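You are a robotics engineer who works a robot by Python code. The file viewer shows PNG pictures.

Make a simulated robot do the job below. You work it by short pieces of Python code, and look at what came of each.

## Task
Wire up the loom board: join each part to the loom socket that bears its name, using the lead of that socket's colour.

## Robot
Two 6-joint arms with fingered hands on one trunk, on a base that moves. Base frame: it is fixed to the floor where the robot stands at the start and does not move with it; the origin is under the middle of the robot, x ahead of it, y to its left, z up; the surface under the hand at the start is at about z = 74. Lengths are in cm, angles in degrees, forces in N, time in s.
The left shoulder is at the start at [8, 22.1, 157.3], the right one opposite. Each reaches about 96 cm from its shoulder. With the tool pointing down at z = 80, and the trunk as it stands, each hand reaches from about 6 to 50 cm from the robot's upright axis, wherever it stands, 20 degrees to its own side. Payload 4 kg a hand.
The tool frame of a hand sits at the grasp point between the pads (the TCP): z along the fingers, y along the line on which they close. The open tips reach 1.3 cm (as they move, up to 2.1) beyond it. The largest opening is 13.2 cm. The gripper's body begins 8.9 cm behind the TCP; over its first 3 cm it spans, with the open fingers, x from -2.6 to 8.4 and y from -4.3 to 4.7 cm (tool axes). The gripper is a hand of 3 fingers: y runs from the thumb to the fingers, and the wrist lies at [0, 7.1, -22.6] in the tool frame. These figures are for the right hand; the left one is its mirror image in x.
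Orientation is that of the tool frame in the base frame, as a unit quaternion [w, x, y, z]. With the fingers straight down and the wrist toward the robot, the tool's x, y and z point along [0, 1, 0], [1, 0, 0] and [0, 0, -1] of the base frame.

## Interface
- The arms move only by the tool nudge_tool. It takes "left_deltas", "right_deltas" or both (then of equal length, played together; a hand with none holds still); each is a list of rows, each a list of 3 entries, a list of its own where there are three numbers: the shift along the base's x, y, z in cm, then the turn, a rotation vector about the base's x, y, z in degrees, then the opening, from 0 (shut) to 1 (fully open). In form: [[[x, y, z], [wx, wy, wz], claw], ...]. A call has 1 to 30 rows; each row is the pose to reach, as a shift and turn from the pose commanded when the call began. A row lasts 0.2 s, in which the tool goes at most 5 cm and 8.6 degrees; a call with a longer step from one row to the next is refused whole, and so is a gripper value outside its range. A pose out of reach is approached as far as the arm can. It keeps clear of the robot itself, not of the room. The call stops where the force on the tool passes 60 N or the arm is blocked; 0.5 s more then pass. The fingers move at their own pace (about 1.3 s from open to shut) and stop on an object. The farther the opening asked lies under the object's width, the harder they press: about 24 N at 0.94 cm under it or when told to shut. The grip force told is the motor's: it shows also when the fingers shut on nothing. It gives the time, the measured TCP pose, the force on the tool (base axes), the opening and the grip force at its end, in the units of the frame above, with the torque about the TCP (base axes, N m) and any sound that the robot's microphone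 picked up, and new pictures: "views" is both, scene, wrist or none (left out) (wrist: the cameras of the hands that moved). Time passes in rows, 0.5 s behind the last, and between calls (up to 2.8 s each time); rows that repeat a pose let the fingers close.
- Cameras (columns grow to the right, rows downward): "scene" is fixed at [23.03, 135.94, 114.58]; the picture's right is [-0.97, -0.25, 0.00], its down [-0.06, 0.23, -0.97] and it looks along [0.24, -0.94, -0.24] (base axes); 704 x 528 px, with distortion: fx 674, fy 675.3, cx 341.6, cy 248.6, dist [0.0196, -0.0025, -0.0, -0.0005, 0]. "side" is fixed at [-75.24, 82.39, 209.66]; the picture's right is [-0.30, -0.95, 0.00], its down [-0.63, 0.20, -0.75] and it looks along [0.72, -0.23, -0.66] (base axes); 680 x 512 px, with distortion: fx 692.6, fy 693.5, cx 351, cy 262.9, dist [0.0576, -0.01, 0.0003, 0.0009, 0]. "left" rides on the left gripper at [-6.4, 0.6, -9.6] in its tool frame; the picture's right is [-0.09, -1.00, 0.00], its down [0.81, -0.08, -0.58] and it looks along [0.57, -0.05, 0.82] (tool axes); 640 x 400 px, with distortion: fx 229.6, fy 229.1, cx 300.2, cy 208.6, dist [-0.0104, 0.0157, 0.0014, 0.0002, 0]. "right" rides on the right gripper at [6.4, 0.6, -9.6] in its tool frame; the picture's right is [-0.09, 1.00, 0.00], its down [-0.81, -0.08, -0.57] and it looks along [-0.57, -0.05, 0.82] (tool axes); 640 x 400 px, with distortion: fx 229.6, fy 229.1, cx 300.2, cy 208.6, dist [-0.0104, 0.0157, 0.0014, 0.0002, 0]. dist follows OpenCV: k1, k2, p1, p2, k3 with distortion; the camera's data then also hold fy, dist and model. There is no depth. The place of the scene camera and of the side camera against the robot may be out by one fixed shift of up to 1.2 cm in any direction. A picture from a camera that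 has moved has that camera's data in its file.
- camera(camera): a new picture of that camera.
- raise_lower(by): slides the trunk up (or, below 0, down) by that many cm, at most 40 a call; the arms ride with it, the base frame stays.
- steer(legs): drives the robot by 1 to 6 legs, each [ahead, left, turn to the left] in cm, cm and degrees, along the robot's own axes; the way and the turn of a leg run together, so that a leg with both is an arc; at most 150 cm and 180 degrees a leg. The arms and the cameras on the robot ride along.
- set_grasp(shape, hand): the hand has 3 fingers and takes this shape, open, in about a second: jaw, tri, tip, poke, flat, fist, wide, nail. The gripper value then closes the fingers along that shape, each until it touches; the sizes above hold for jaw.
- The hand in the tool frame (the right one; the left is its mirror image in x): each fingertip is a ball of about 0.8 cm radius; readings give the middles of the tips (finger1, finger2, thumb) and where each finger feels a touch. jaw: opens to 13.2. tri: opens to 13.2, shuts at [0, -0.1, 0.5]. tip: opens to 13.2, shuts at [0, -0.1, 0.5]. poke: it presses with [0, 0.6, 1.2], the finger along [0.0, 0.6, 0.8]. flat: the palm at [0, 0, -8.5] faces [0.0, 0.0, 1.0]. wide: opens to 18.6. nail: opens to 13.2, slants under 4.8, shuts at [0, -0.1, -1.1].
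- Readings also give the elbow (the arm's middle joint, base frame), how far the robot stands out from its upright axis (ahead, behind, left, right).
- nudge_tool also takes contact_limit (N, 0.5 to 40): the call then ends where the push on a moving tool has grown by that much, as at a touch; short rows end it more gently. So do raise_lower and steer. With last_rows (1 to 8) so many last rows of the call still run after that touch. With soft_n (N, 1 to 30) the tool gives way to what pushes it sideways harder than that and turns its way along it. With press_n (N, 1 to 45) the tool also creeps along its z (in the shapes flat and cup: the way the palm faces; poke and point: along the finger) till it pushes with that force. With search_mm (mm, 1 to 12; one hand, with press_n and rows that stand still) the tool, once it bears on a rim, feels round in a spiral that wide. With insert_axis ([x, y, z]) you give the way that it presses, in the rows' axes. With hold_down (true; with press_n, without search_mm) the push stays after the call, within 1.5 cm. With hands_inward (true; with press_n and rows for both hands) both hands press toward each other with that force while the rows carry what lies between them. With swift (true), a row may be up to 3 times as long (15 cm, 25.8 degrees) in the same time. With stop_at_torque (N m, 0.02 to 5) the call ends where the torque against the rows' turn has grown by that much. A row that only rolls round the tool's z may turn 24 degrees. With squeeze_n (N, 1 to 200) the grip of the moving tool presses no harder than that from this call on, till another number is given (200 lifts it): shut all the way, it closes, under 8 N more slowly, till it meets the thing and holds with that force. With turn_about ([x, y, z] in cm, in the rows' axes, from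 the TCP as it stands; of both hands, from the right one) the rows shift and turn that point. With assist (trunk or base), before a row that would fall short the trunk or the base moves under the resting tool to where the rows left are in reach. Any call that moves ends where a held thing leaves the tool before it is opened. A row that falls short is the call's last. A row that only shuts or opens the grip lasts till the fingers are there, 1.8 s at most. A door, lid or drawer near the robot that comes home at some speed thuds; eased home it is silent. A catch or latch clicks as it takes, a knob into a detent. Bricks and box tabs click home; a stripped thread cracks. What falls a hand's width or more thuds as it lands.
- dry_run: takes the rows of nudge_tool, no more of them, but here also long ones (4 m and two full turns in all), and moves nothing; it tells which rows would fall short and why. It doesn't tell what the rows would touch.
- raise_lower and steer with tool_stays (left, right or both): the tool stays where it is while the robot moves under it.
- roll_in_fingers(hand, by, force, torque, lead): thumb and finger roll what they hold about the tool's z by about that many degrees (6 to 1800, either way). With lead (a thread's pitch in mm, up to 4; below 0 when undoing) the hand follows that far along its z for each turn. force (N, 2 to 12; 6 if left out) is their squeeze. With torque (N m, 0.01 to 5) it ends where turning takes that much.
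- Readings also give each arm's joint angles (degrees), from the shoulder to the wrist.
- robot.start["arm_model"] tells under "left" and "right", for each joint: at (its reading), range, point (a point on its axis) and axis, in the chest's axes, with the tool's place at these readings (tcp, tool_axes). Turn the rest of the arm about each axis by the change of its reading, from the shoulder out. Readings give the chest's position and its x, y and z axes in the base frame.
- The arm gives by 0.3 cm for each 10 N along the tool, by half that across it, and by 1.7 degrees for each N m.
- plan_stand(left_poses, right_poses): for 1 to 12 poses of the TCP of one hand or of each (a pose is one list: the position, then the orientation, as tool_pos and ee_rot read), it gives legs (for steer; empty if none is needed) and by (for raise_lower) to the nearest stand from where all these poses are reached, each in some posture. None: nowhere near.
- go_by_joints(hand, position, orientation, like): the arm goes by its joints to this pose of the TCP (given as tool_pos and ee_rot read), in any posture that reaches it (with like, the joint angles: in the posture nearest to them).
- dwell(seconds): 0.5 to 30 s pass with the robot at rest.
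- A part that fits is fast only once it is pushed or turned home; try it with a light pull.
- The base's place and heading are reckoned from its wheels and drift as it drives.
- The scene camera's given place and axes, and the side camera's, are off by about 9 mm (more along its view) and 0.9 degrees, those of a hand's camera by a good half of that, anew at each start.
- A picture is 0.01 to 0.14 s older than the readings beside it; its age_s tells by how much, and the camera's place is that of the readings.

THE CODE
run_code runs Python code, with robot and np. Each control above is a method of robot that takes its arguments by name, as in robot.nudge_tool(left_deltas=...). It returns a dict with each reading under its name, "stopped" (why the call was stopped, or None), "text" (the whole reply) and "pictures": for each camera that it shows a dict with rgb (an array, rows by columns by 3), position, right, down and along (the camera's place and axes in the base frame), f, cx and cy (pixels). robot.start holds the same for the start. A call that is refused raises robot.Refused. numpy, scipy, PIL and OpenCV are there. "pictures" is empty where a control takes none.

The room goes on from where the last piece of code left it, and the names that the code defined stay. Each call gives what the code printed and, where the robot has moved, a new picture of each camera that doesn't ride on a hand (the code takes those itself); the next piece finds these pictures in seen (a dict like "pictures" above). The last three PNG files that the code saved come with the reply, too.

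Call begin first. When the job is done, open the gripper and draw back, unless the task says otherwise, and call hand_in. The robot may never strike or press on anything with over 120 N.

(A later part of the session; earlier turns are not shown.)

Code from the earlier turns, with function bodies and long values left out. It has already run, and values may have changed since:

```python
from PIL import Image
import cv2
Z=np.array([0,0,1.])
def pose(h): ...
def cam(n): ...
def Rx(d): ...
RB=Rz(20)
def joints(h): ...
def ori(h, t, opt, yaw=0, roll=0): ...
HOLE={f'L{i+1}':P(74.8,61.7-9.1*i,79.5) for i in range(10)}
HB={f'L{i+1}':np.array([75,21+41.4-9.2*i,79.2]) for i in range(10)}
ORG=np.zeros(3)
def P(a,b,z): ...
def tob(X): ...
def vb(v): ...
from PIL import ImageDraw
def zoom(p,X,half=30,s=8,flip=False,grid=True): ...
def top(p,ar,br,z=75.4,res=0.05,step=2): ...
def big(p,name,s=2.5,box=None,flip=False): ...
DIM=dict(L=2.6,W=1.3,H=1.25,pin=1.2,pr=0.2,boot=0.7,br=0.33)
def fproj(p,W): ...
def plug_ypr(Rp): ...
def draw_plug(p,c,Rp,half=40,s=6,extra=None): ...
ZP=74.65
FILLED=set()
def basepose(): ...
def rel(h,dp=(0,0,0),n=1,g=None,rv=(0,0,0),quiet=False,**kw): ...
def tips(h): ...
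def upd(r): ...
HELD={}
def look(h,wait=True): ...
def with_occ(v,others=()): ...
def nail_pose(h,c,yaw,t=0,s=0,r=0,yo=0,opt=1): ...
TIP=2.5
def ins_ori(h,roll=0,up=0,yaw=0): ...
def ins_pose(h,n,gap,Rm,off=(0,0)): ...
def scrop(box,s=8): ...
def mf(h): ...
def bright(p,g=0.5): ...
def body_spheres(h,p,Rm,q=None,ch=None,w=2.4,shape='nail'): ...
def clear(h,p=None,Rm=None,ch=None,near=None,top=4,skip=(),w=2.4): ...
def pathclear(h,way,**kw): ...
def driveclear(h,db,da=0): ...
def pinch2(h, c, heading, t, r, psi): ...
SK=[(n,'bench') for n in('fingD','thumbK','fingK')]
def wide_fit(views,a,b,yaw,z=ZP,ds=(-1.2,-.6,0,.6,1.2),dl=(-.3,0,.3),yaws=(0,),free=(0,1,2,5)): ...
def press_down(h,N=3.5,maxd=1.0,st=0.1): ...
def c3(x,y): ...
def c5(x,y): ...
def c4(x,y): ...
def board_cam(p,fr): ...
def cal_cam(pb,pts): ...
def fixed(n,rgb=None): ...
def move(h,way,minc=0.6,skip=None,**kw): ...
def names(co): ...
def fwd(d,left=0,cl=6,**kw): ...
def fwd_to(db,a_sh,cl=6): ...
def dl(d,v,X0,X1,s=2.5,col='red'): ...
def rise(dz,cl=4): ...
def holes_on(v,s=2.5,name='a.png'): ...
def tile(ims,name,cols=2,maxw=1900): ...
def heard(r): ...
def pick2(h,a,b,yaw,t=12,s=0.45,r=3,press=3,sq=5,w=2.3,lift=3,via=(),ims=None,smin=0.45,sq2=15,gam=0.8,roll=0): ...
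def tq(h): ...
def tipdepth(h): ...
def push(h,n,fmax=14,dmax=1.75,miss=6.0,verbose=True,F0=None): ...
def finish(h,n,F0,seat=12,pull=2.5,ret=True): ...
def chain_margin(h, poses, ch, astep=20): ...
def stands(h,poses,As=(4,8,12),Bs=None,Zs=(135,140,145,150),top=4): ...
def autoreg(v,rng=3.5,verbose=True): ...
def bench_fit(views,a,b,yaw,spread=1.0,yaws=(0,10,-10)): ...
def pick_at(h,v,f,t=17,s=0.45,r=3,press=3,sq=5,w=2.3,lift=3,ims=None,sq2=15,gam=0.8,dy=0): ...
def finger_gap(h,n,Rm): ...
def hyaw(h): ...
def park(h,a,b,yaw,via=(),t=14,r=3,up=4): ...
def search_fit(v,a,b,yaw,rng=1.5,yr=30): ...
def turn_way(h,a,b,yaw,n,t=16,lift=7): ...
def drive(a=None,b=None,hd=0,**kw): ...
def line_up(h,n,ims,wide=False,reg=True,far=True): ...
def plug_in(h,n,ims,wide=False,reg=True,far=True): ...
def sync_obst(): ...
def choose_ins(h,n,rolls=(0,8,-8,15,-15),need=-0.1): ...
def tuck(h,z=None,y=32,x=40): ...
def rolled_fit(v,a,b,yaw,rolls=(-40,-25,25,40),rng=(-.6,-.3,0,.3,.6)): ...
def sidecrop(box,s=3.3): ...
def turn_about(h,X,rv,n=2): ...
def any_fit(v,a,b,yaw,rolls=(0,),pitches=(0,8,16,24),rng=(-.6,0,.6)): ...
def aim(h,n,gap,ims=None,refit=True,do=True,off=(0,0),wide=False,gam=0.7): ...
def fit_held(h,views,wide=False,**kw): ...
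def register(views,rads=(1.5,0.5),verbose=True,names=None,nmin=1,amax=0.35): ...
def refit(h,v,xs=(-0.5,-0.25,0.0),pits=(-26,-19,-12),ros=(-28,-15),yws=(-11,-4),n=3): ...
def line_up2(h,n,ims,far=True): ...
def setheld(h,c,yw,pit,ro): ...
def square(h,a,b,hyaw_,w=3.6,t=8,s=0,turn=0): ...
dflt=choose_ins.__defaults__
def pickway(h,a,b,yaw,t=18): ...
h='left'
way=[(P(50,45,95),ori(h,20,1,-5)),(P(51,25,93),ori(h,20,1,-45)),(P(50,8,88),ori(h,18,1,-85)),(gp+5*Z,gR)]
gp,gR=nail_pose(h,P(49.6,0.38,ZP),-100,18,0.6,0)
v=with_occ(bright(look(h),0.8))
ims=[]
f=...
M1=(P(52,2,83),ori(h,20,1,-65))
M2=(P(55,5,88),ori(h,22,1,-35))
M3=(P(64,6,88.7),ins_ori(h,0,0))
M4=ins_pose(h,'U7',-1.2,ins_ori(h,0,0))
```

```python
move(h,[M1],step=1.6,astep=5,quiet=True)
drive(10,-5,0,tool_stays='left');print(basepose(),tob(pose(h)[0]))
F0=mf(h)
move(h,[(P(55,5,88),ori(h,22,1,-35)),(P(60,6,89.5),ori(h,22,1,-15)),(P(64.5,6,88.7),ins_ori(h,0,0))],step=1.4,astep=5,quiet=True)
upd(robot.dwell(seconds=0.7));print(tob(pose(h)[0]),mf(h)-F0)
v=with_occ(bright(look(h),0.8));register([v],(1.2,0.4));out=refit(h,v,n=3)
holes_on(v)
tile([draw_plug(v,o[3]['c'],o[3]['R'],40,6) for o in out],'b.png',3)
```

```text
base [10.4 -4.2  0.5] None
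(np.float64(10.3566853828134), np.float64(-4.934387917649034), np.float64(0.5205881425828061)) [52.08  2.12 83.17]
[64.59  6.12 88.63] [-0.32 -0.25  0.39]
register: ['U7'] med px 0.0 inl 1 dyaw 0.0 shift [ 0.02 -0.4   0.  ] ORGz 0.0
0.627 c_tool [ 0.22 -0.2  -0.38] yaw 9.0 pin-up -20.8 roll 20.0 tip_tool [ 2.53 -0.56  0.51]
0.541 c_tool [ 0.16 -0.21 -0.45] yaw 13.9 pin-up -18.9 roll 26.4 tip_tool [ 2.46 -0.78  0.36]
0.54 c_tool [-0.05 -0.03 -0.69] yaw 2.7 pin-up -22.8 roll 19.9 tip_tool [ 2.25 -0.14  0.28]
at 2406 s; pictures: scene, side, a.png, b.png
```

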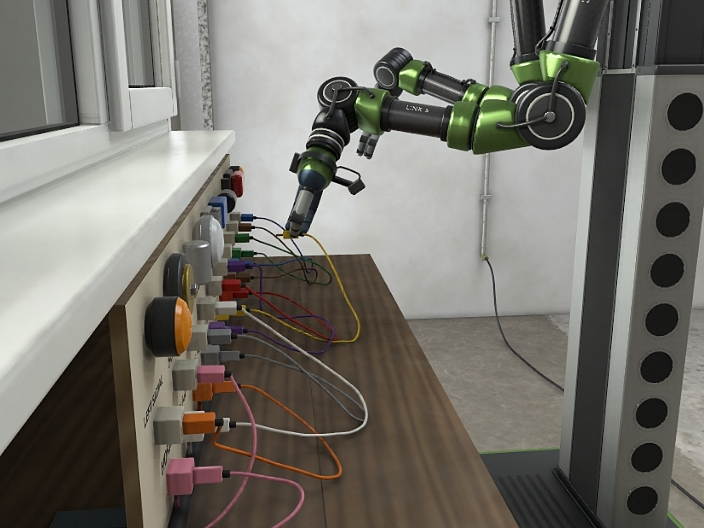

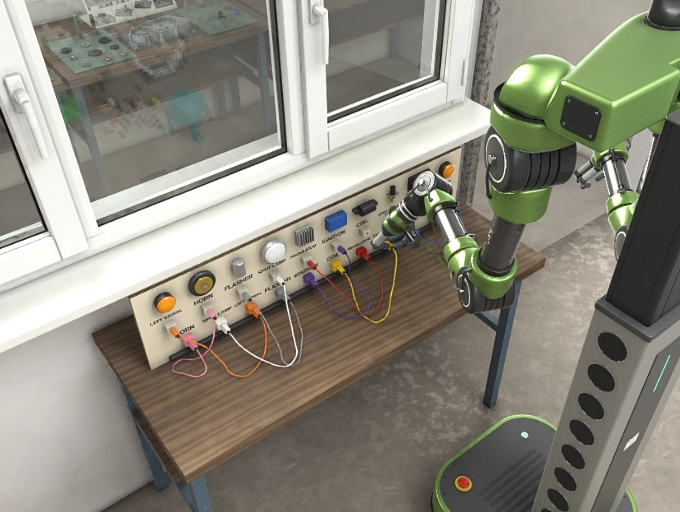

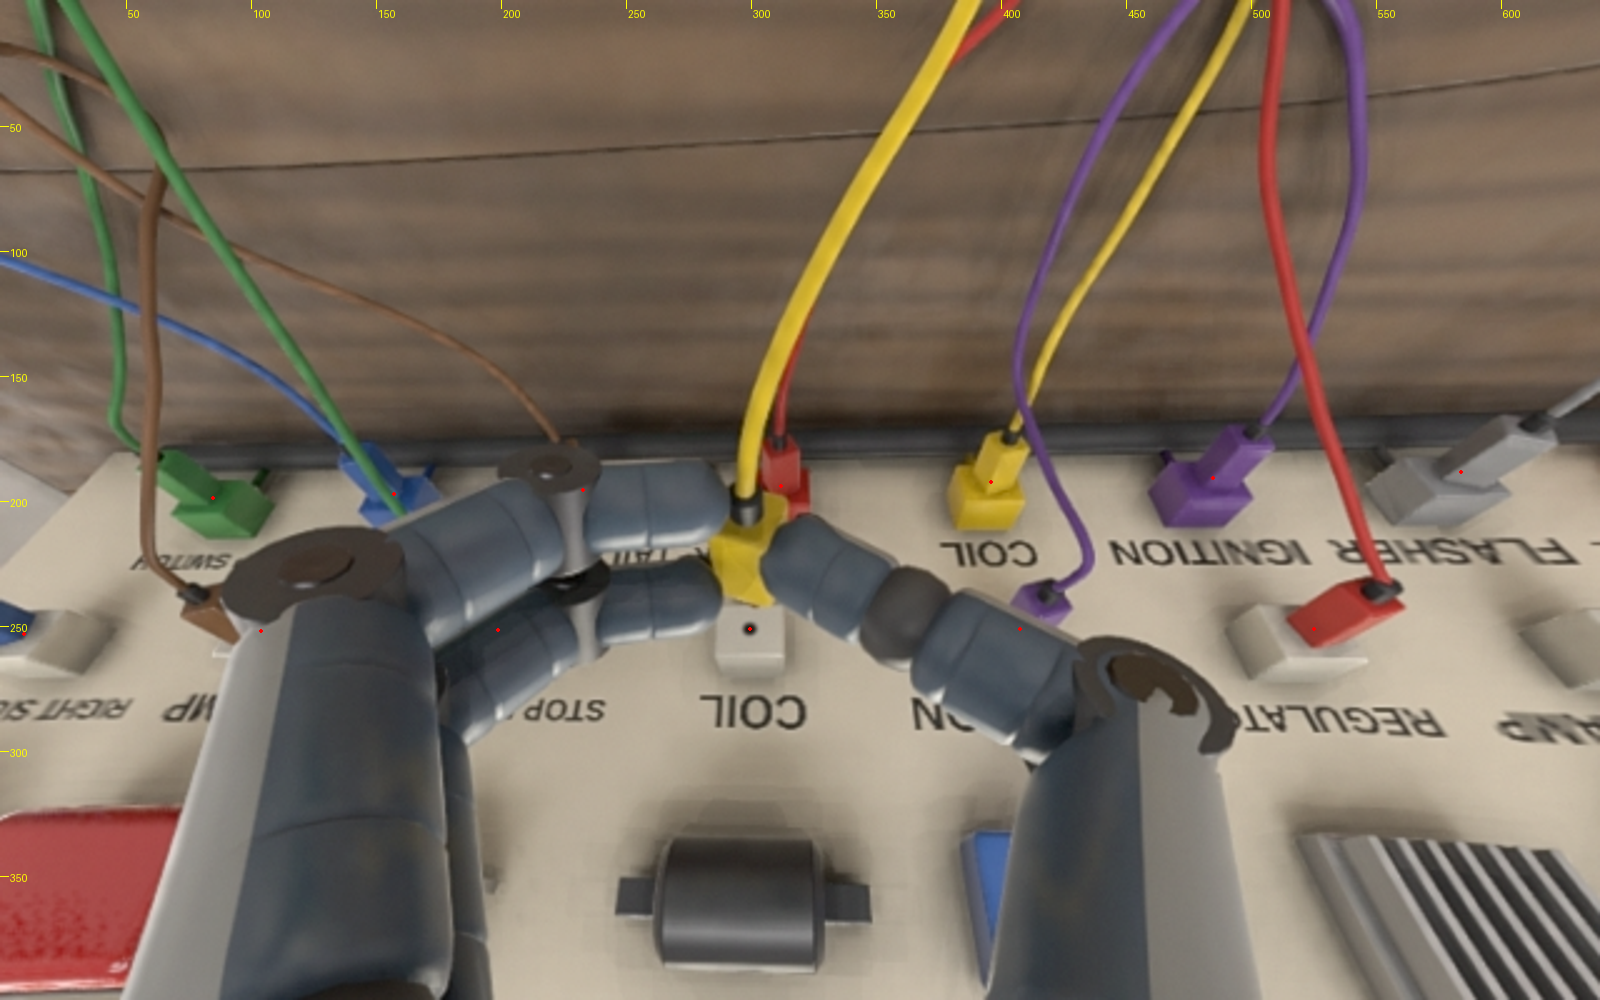

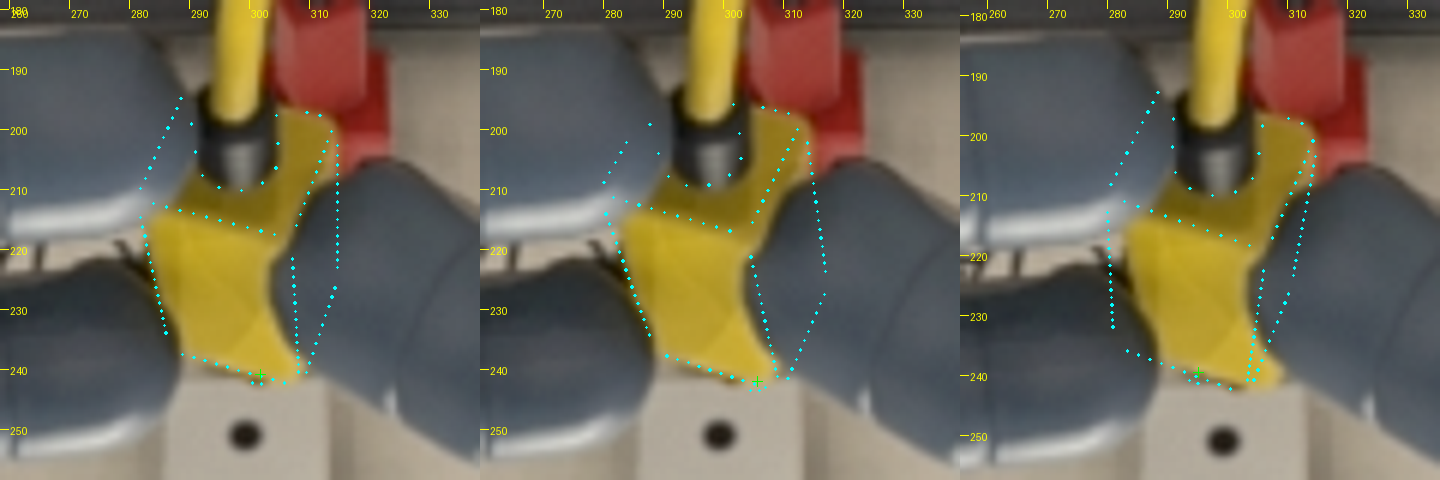

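```python
HELD[h]=out[0][2]
R_=ins_ori(h,0,0);p,_=ins_pose(h,'U7',-1.2,R_);print(clear(h,p,R_,skip=SK,top=6))
choose_ins.__defaults__=((0,),-0.45)
ims=[]
try:
    res,F0=plug_in(h,'U7',ims,reg=False)
finally:
    choose_ins.__defaults__=dflt;tile(ims,'a.png',3)
print(len(FILLED))
```

```text
[(('thumbK', 'parts'), 0.0), (('fingK', 'parts'), 0.0), (('fingD', 'socks'), 0.5), (('prox', 'parts'), 0.7), (('palm', 'parts'), 0.9), (('plate', 'parts'), 0.9)]
  held c_tool [ 0.24 -0.22 -0.37] yaw 8.9 pin-up -20.6 roll 19.6 tip_tool [ 2.55 -0.58  0.51] s 0.658
  ins: clear 0.0 up 0.0 roll 0 margin 34 finger 0.05
  held c_tool [ 0.29 -0.23 -0.32] yaw 8.8 pin-up -19.6 roll 18.8 tip_tool [ 2.62 -0.59  0.51] s 0.621
  holes ['U7'] shift [-0.03 -0.22  0.02] res 0.2
  hole-tip [ 2.84 -0.08 -0.18] plug ypr [ 0.18  1.25 15.66]
  ins: clear -0.0 up 0.0 roll 0 margin 33 finger 0.09
  held c_tool [ 0.25 -0.23 -0.37] yaw 9.2 pin-up -19.7 roll 19.6 tip_tool [ 2.57 -0.61  0.47] s 0.631
  holes ['U7'] shift [-0.03 -0.22  0.01] res 0.2
  hole-tip [ 2.9  -0.11 -0.21] plug ypr [ 0.58  1.07 16.34]
  held c_tool [ 0.25 -0.21 -0.32] yaw 8.1 pin-up -21.1 roll 19.4 tip_tool [ 2.56 -0.54  0.58] s 0.621
  holes ['U7'] shift [-0.04 -0.2  -0.01] res 0.1
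  hole-tip [ 1.86 -0.02  0.18] plug ypr [-0.48 -0.24 16.57]
d -0.34 F [ 0.1 -0.4  0.2] T [-0.01 -0.03  0.01] 
d -0.12 F [-0.  -0.2  0. ] T [-0.04  0.02  0.01] 
d -0.10 F [-1.8  0.5  0.1] T [0.02 0.02 0.04] 
d 0.04 F [-2.6  0.5 -0.7] T [ 0.02 -0.02  0.03] 
d 0.18 F [-3.7 -0.1 -0.6] T [ 0.04 -0.05  0.03] 
d 0.31 F [-3.9  0.8 -0.6] T [ 0.02 -0.01  0.06] 
d 0.34 F [-6.6  0.8 -1.2] T [ 0.02 -0.02  0.05] 
d 0.19 F [-9.8  0.1 -0.2] T [-0.06 -0.05  0.02] 
  U7 miss
19
at 2421 s; pictures: scene, side, a.png
```

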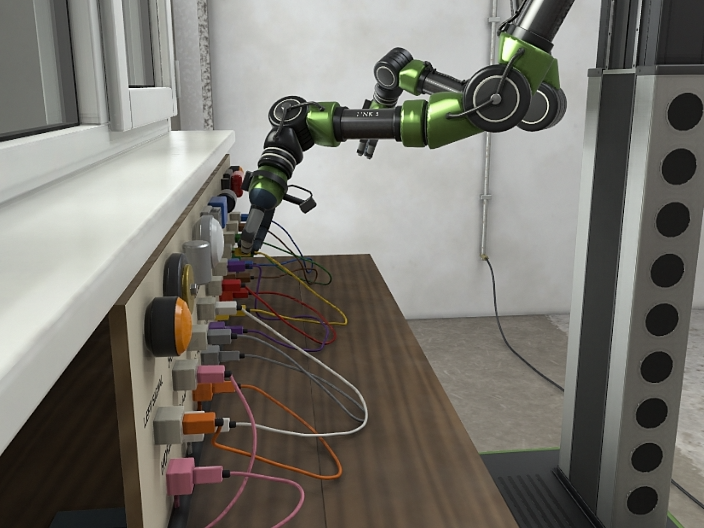

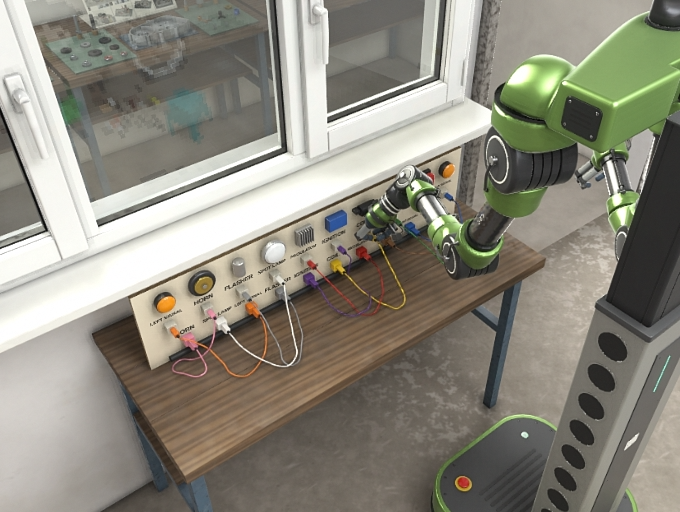

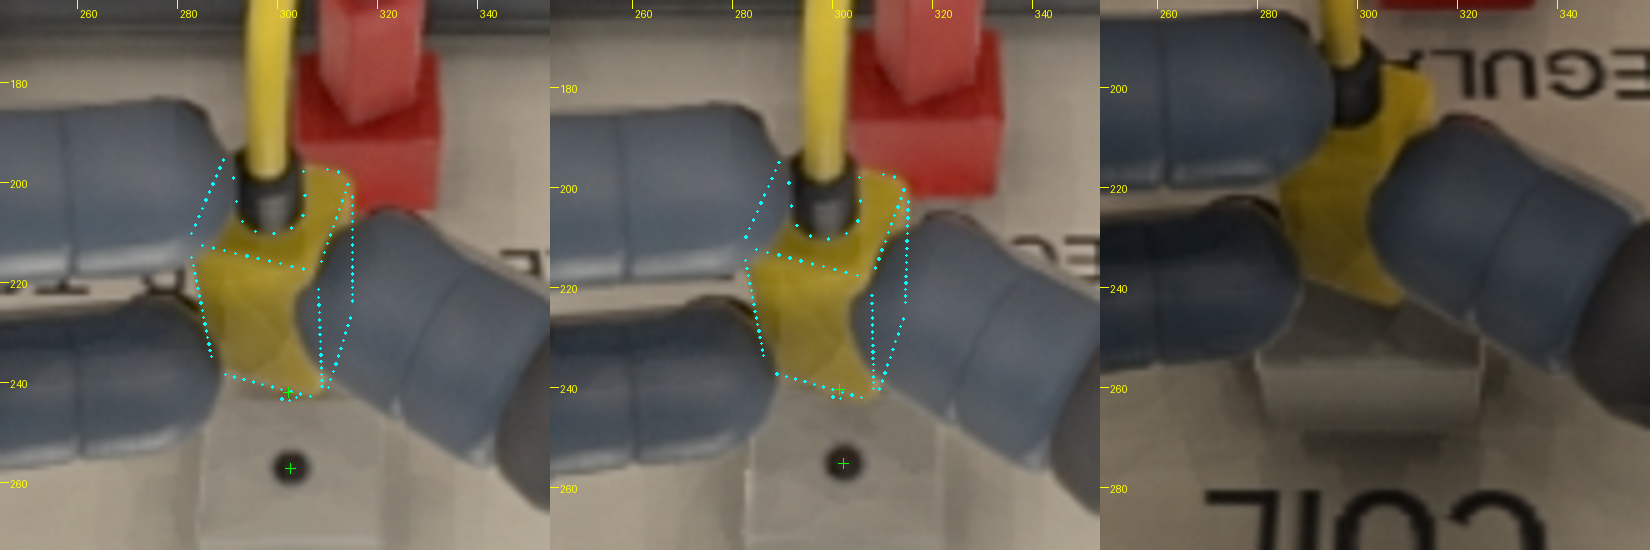

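```python
v=bright(look(h),0.6)
tile([scrop((215,230,265,270),16),zoom(v,HOLE['U7'],35,9)],'a.png',2);print(mf(h)-F0,tipdepth(h))
```

```text
[-10.02   0.03   0.  ] 0.19609022944976573
at 2421 s; pictures: scene, side, a.png
```

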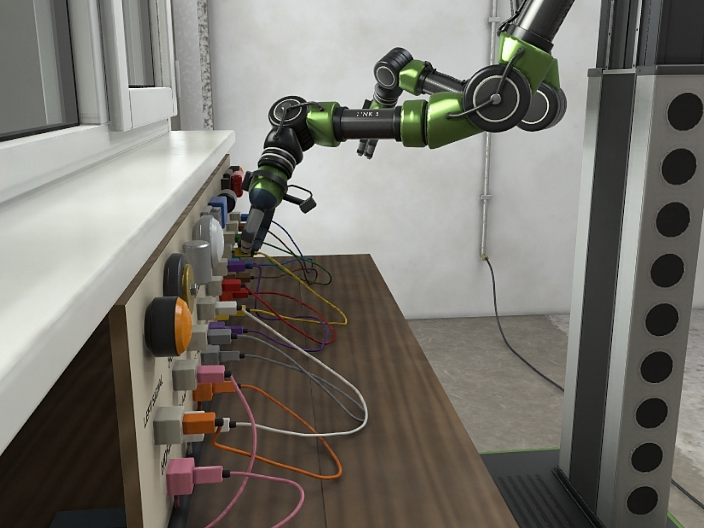

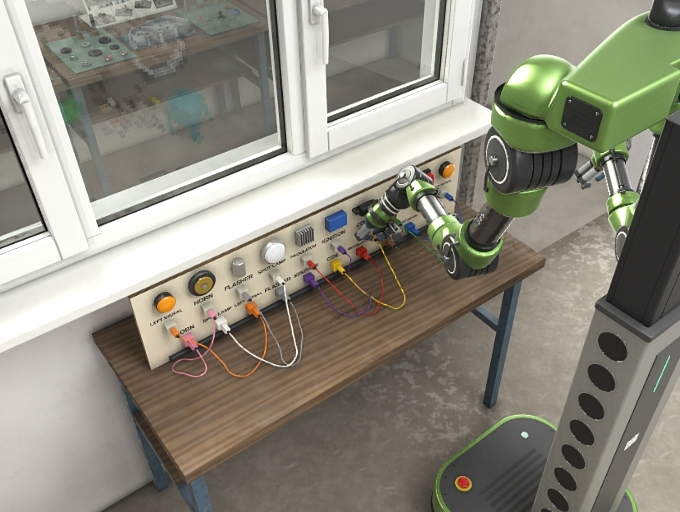

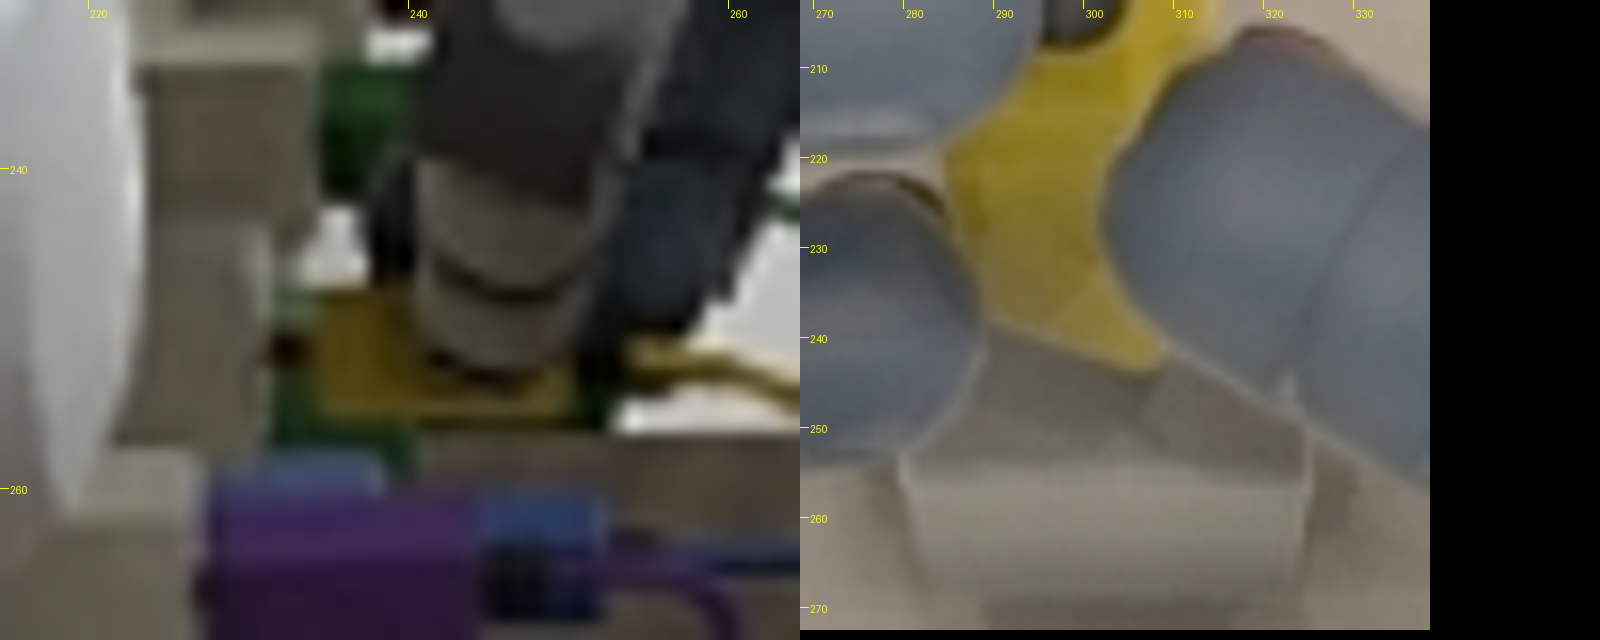

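```python
F00=mf(h)-np.array([0,0,0])*0
res,F0=push(h,'U7',fmax=16,miss=99,F0=F0);print(res)
if res=='home': finish(h,'U7',F0)
v=bright(look(h),0.8);tile([zoom(v,HOLE['U7'],55,6),scrop((205,200,305,310),7)],'a.png',2);print(len(FILLED))
```

```text
d 0.48 F [-11.   -0.8  -0.7] T [-0.01  0.01  0.  ] 
d 0.50 F [-12.3   1.    0.6] T [-0.02  0.03  0.01] 
d 0.42 F [-14.4  -0.6  -0.5] T [ 0.01 -0.   -0.03] 
d 0.46 F [-16.7  -0.1   0.5] T [-0.04  0.02 -0.03] 
nosnap
19
at 2426 s; pictures: scene, side, a.png
```

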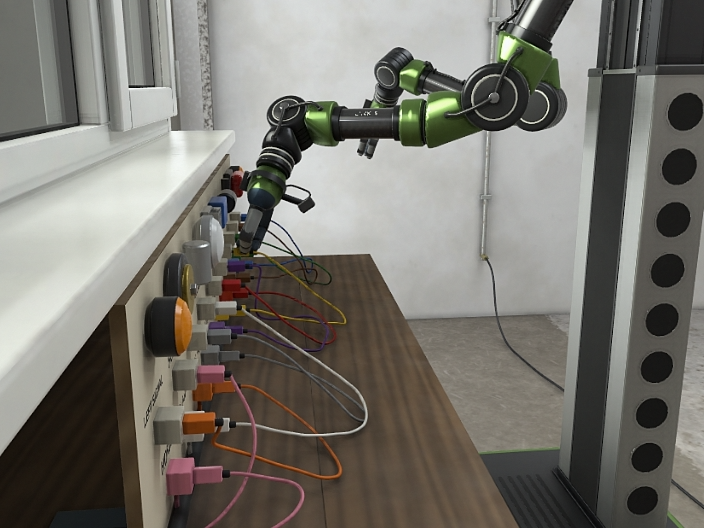

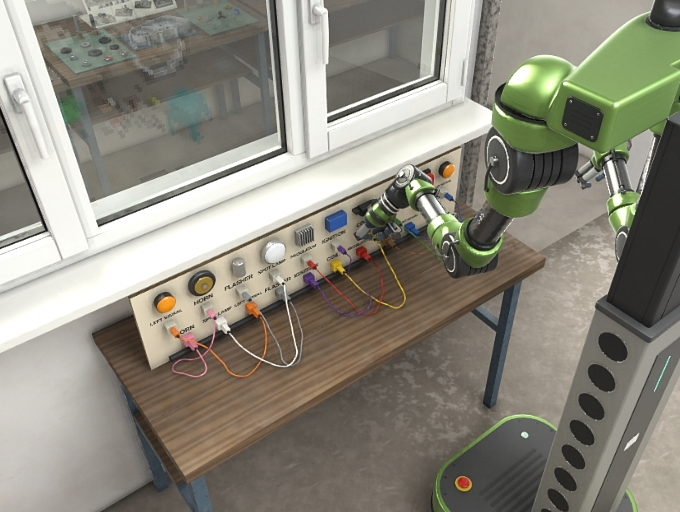

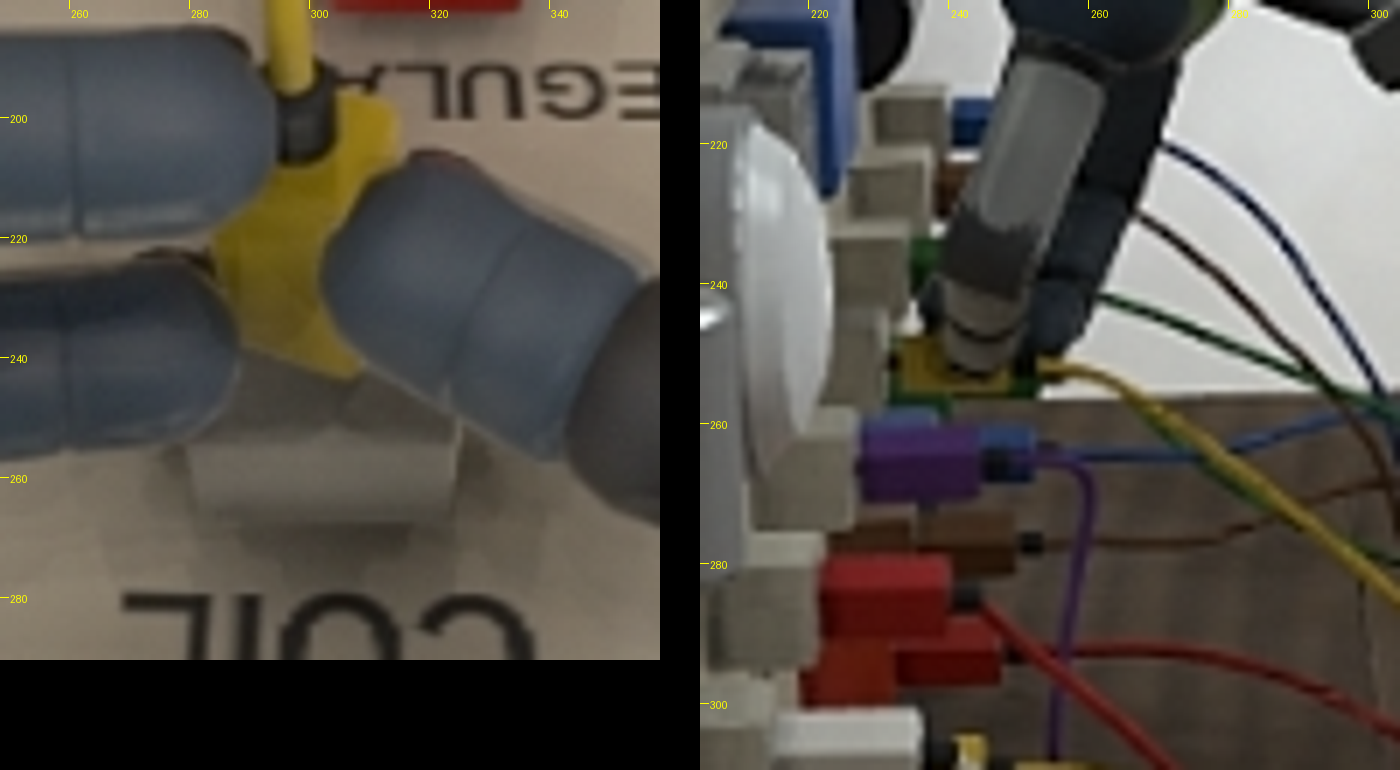

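```python
v=with_occ(bright(look(h),0.55))
def show(v):
    out=refit(h,v,n=3)
    for o in out: print('   world ypr',plug_ypr(o[3]['R']),'tip',vb(o[3]['c']+TIP*o[3]['R'][:,0]-HOLE['U7']))
    return out
o1=show(v);ims=[draw_plug(v,o[3]['c'],o[3]['R'],36,6) for o in o1]
for i in range(3):
    rel(h,(-0.22,0,0),1,quiet=True);upd(robot.dwell(seconds=0.5));print(mf(h)-F0,round(tipdepth(h),2))
v=with_occ(bright(look(h),0.55));o2=show(v);ims+=[draw_plug(v,o[3]['c'],o[3]['R'],36,6) for o in o2]
tips(h);tile(ims,'a.png',3)
```

```text
0.538 c_tool [ 0.31 -0.16 -0.23] yaw 7.0 pin-up -16.8 roll 20.9 tip_tool [ 2.68 -0.45  0.49]
0.507 c_tool [-0.17 -0.14 -0.85] yaw 13.9 pin-up -19.1 roll 29.1 tip_tool [ 2.12 -0.71 -0.03]
0.505 c_tool [ 0.42 -0.2  -0.1 ] yaw 7.8 pin-up -15.6 roll 22.9 tip_tool [ 2.8  -0.53  0.58]
   world ypr [-1.39  3.59 18.47] tip [ 0.76 -0.33  0.03]
   world ypr [ 5.    0.95 24.31] tip [0.1  0.03 0.32]
   world ypr [-0.56  4.77 20.14] tip [ 0.91 -0.27 -0.01]
[-13.02   1.12   0.95] 0.47
[-8.39  0.78 -0.74] 0.46
[-4.    1.49  0.04] 0.44
0.524 c_tool [ 0.31 -0.22 -0.21] yaw 7.8 pin-up -16.4 roll 23.2 tip_tool [ 2.68 -0.55  0.5 ]
0.517 c_tool [ 0.1  -0.18 -0.31] yaw 13.9 pin-up -7.6 roll 33.9 tip_tool [ 2.5  -0.77  0.02]
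0.507 c_tool [ 0.08 -0.08 -0.56] yaw 20.4 pin-up -17.7 roll 30.5 tip_tool [ 2.31 -0.91  0.2 ]
   world ypr [-0.71  4.2  20.31] tip [ 0.8  -0.36  0.04]
   world ypr [ 5.98 12.59 28.78] tip [ 0.5  -0.08  0.42]
   world ypr [11.2   1.8  23.36] tip [0.4  0.07 0.18]
   tips [[-1.18, 1.02, -1.19], [1.22, 1.08, -1.12], [-0.06, -1.05, -1.22]] touch [[-0.97, 0.39, -0.71], [0.65, 0.57, -0.45], [0.14, -0.62, -0.85]] w 0.59 gf 15.6
at 2430 s; pictures: scene, side, a.png
```

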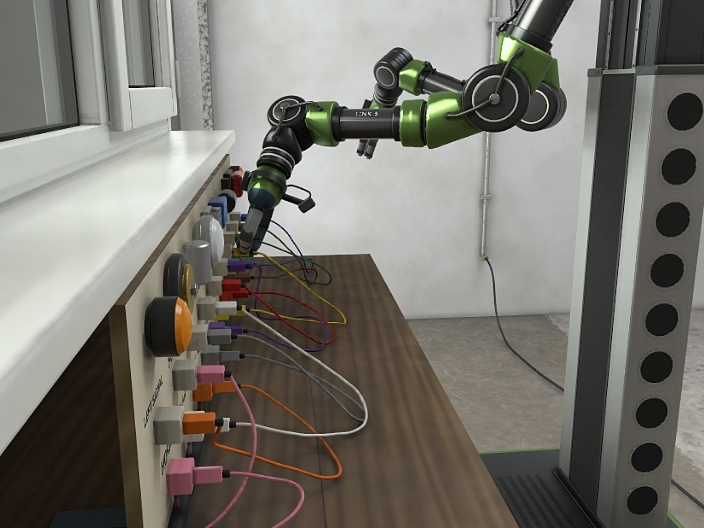

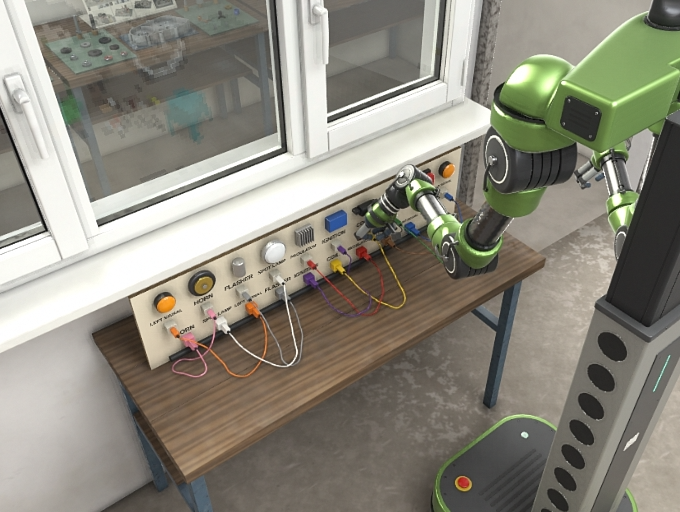

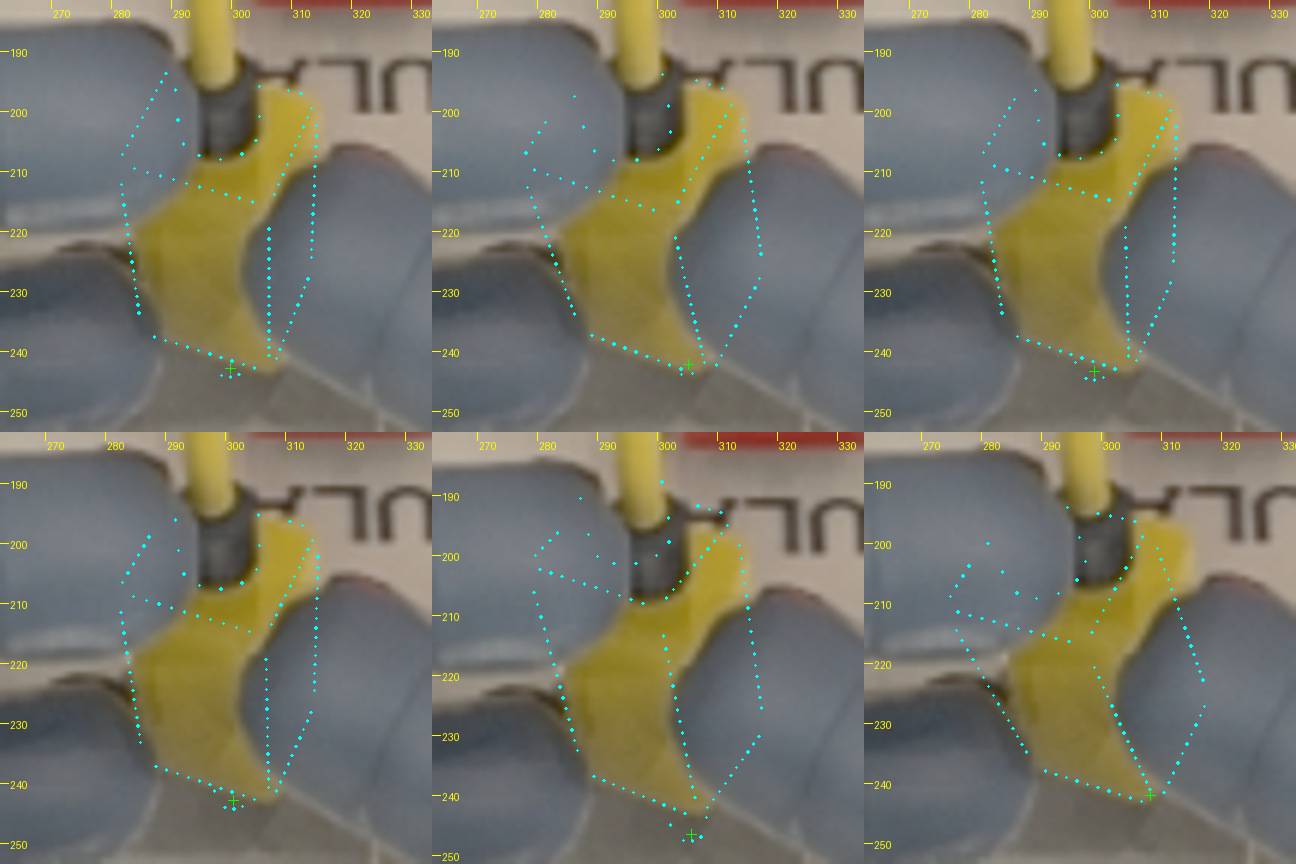

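```python
rel(h,(0,0,0.16),1,quiet=True);upd(robot.dwell(seconds=0.5));print(mf(h)-F0)
res,F0=push(h,'U7',fmax=16,miss=99,F0=F0);print(res)
if res=='home': finish(h,'U7',F0)
v=bright(look(h),0.7);tile([zoom(v,HOLE['U7'],55,6),scrop((205,200,305,310),7)],'a.png',2);print(len(FILLED))
```

```text
[-3.26  0.41 -3.2 ]
d 0.54 F [-5.5 -0.9 -2. ] T [ 0.06  0.01 -0.03] 
d 0.59 F [-10.1  -1.3  -1.6] T [ 0.06 -0.07 -0.03] 
d 0.70 F [-11.3  -1.   -0.8] T [ 0.08 -0.06 -0.04] 
d 0.66 F [-12.4  -0.6  -1.1] T [ 0.06 -0.05 -0.01] 
d 0.72 F [-12.8  -0.7  -0. ] T [ 0.04 -0.04 -0.01] heard: snap
home
  seat d 0.72 F [-12.8  -0.7  -0. ]; pull d 0.77 F [3.3 3.1 3.2]
20
at 2449 s; pictures: scene, side, a.png
```

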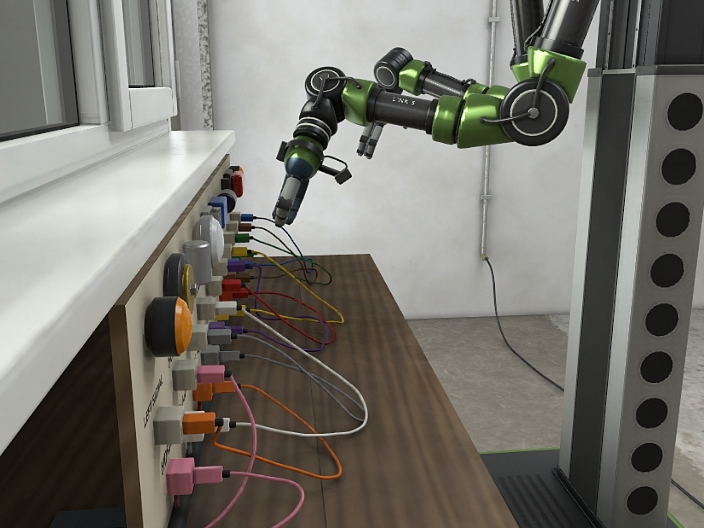

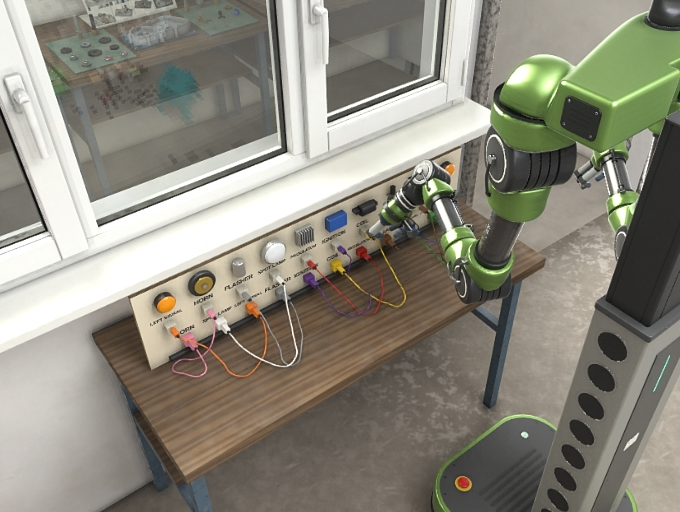

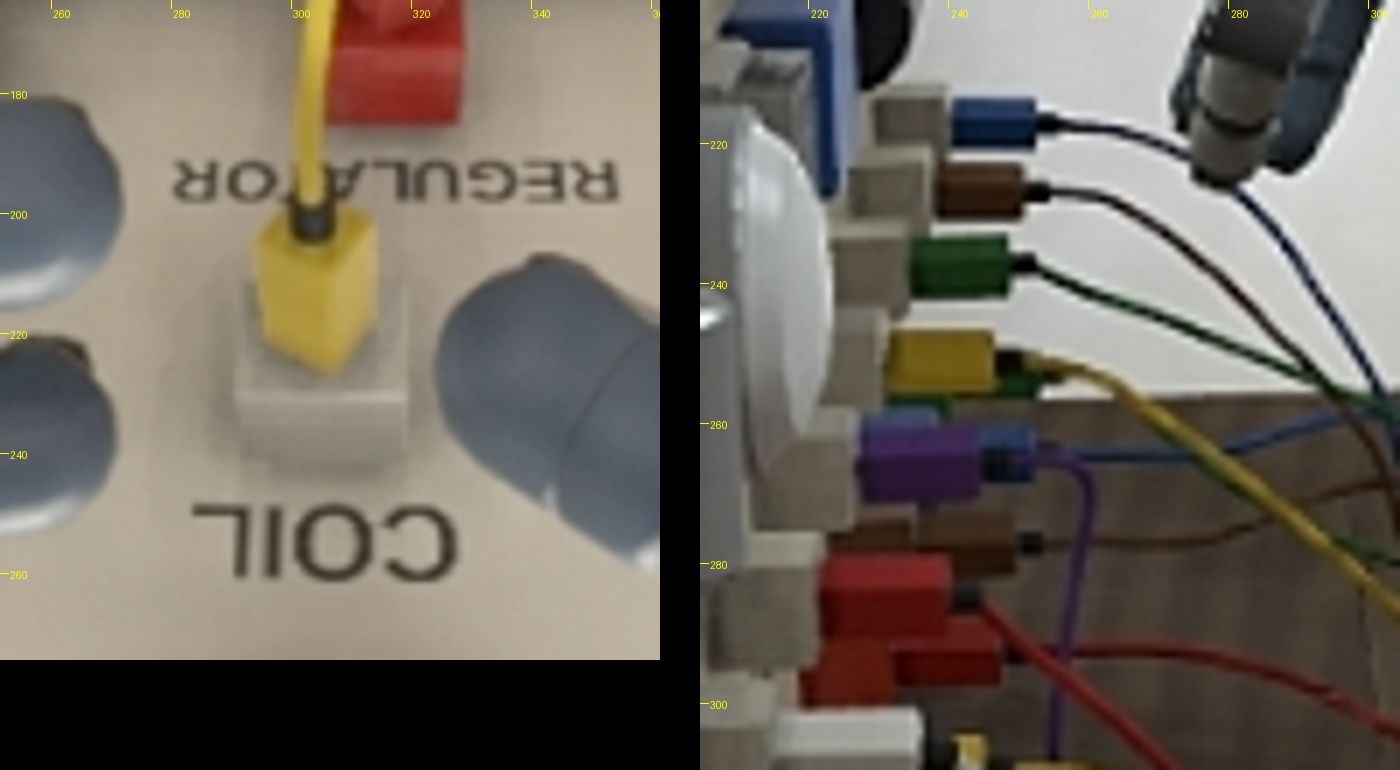

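```python
move(h,[(P(56,6,95),ori(h,22,1,-5))],step=3,quiet=True)
fr=[cam('scene') for i in range(6)]
ps=dict(fr[0]);ps['rgb']=np.mean([x['rgb'].astype(float) for x in fr],0).astype(np.uint8);ps=bright(ps,0.7)
big(ps,None,9,(205,200,285,350)).save('a.png')
big(ps,None,7,(140,310,270,510)).save('b.png')
print(tob(np.array(ps['position'])),DIM)
```

```text
[ 62.44 120.66 114.58] {'L': 2.58, 'W': 1.3, 'H': 1.22, 'pin': 1.22, 'pr': 0.18, 'boot': 0.6, 'br': 0.32, 'rho': 0.1}
at 2450 s; pictures: scene, side, a.png, b.png
```

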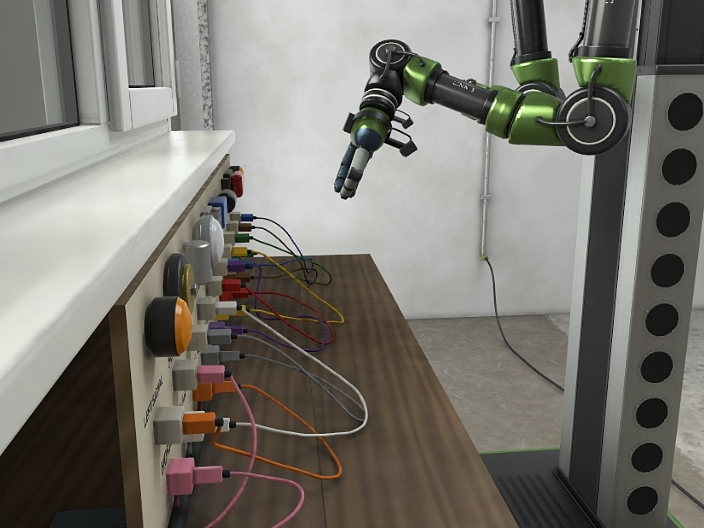

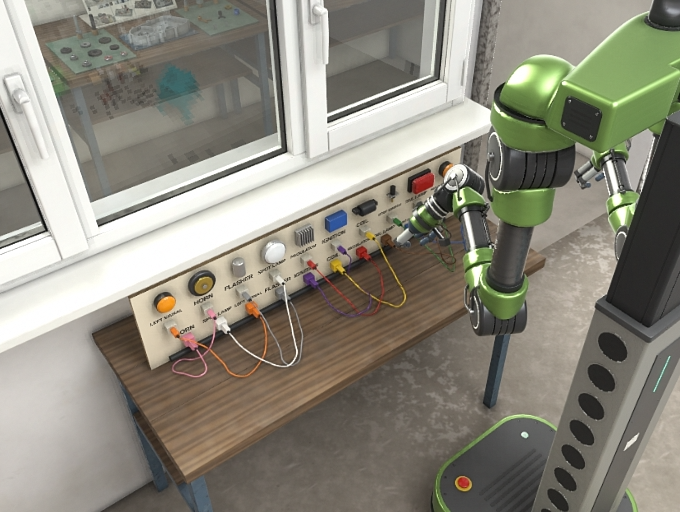

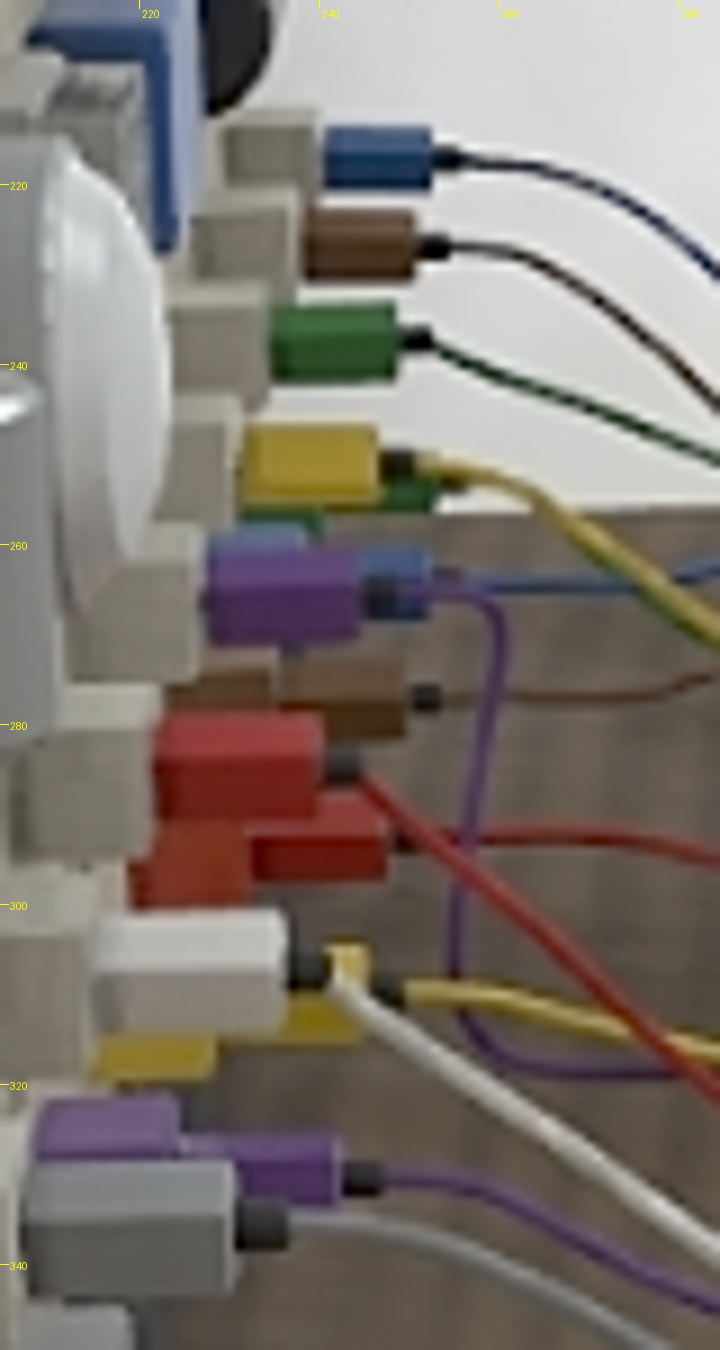

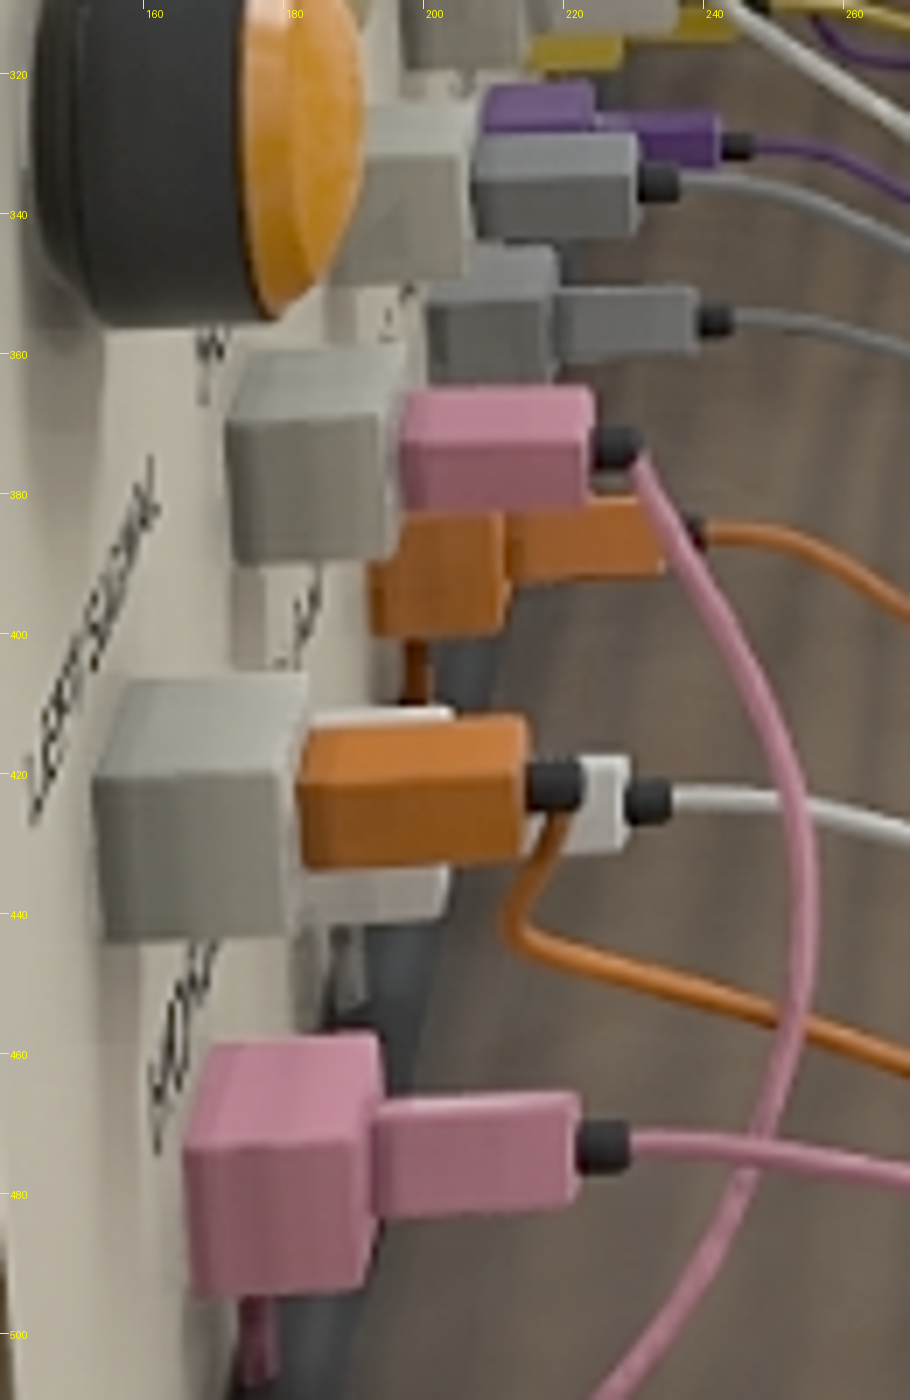

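```python
fr=[cam('scene') for i in range(10)]
ps=dict(fr[0]);ps['rgb']=np.mean([x['rgb'].astype(float) for x in fr],0).round().astype(np.uint8)
ims=[]
names=[f'U{i}' for i in range(1,11)]+[f'L{i}' for i in range(1,11)]
# one common pixel offset for the camera's small misplacement, from U1's socket corner
def rectify(n,off,s=70):
    _,b,z=HB[n];aa=np.arange(77.4,71.0,-1/s);zz=np.arange(z+1.9,z-1.9,-1/s)
    Aa,Zz=np.meshgrid(aa,zz);X=ORG+np.stack([Aa.ravel(),Aa.ravel()*0+b,Zz.ravel()],1)@RB.T
    uv=fproj(ps,X)+off
    im=cv2.remap(bright(ps,0.7)['rgb'],uv[:,0].reshape(Aa.shape).astype(np.float32),uv[:,1].reshape(Aa.shape).astype(np.float32),cv2.INTER_CUBIC)
    im=Image.fromarray(im);d=ImageDraw.Draw(im);d.text((4,4),n,fill='yellow')
    for a in (75,72.42): x=(77.4-a)*s;d.line([x,0,x,25],fill='cyan');d.line([x,im.size[1]-25,x,im.size[1]],fill='cyan')
    return im
for n in ('U1','U3','U5','U7','U10','L1','L4'): print(n,fproj(ps,HOLE[n]).round(1))
```

```text
U1 [[170.7 413.5]]
U3 [[205.3 331.1]]
U5 [[226.2 281.4]]
U7 [[240.1 248.2]]
U10 [[254.1 214.8]]
L1 [[182.7 462.5]]
L4 [[220.4 350. ]]
at 2450 s; pictures: none, as the robot has not moved
```

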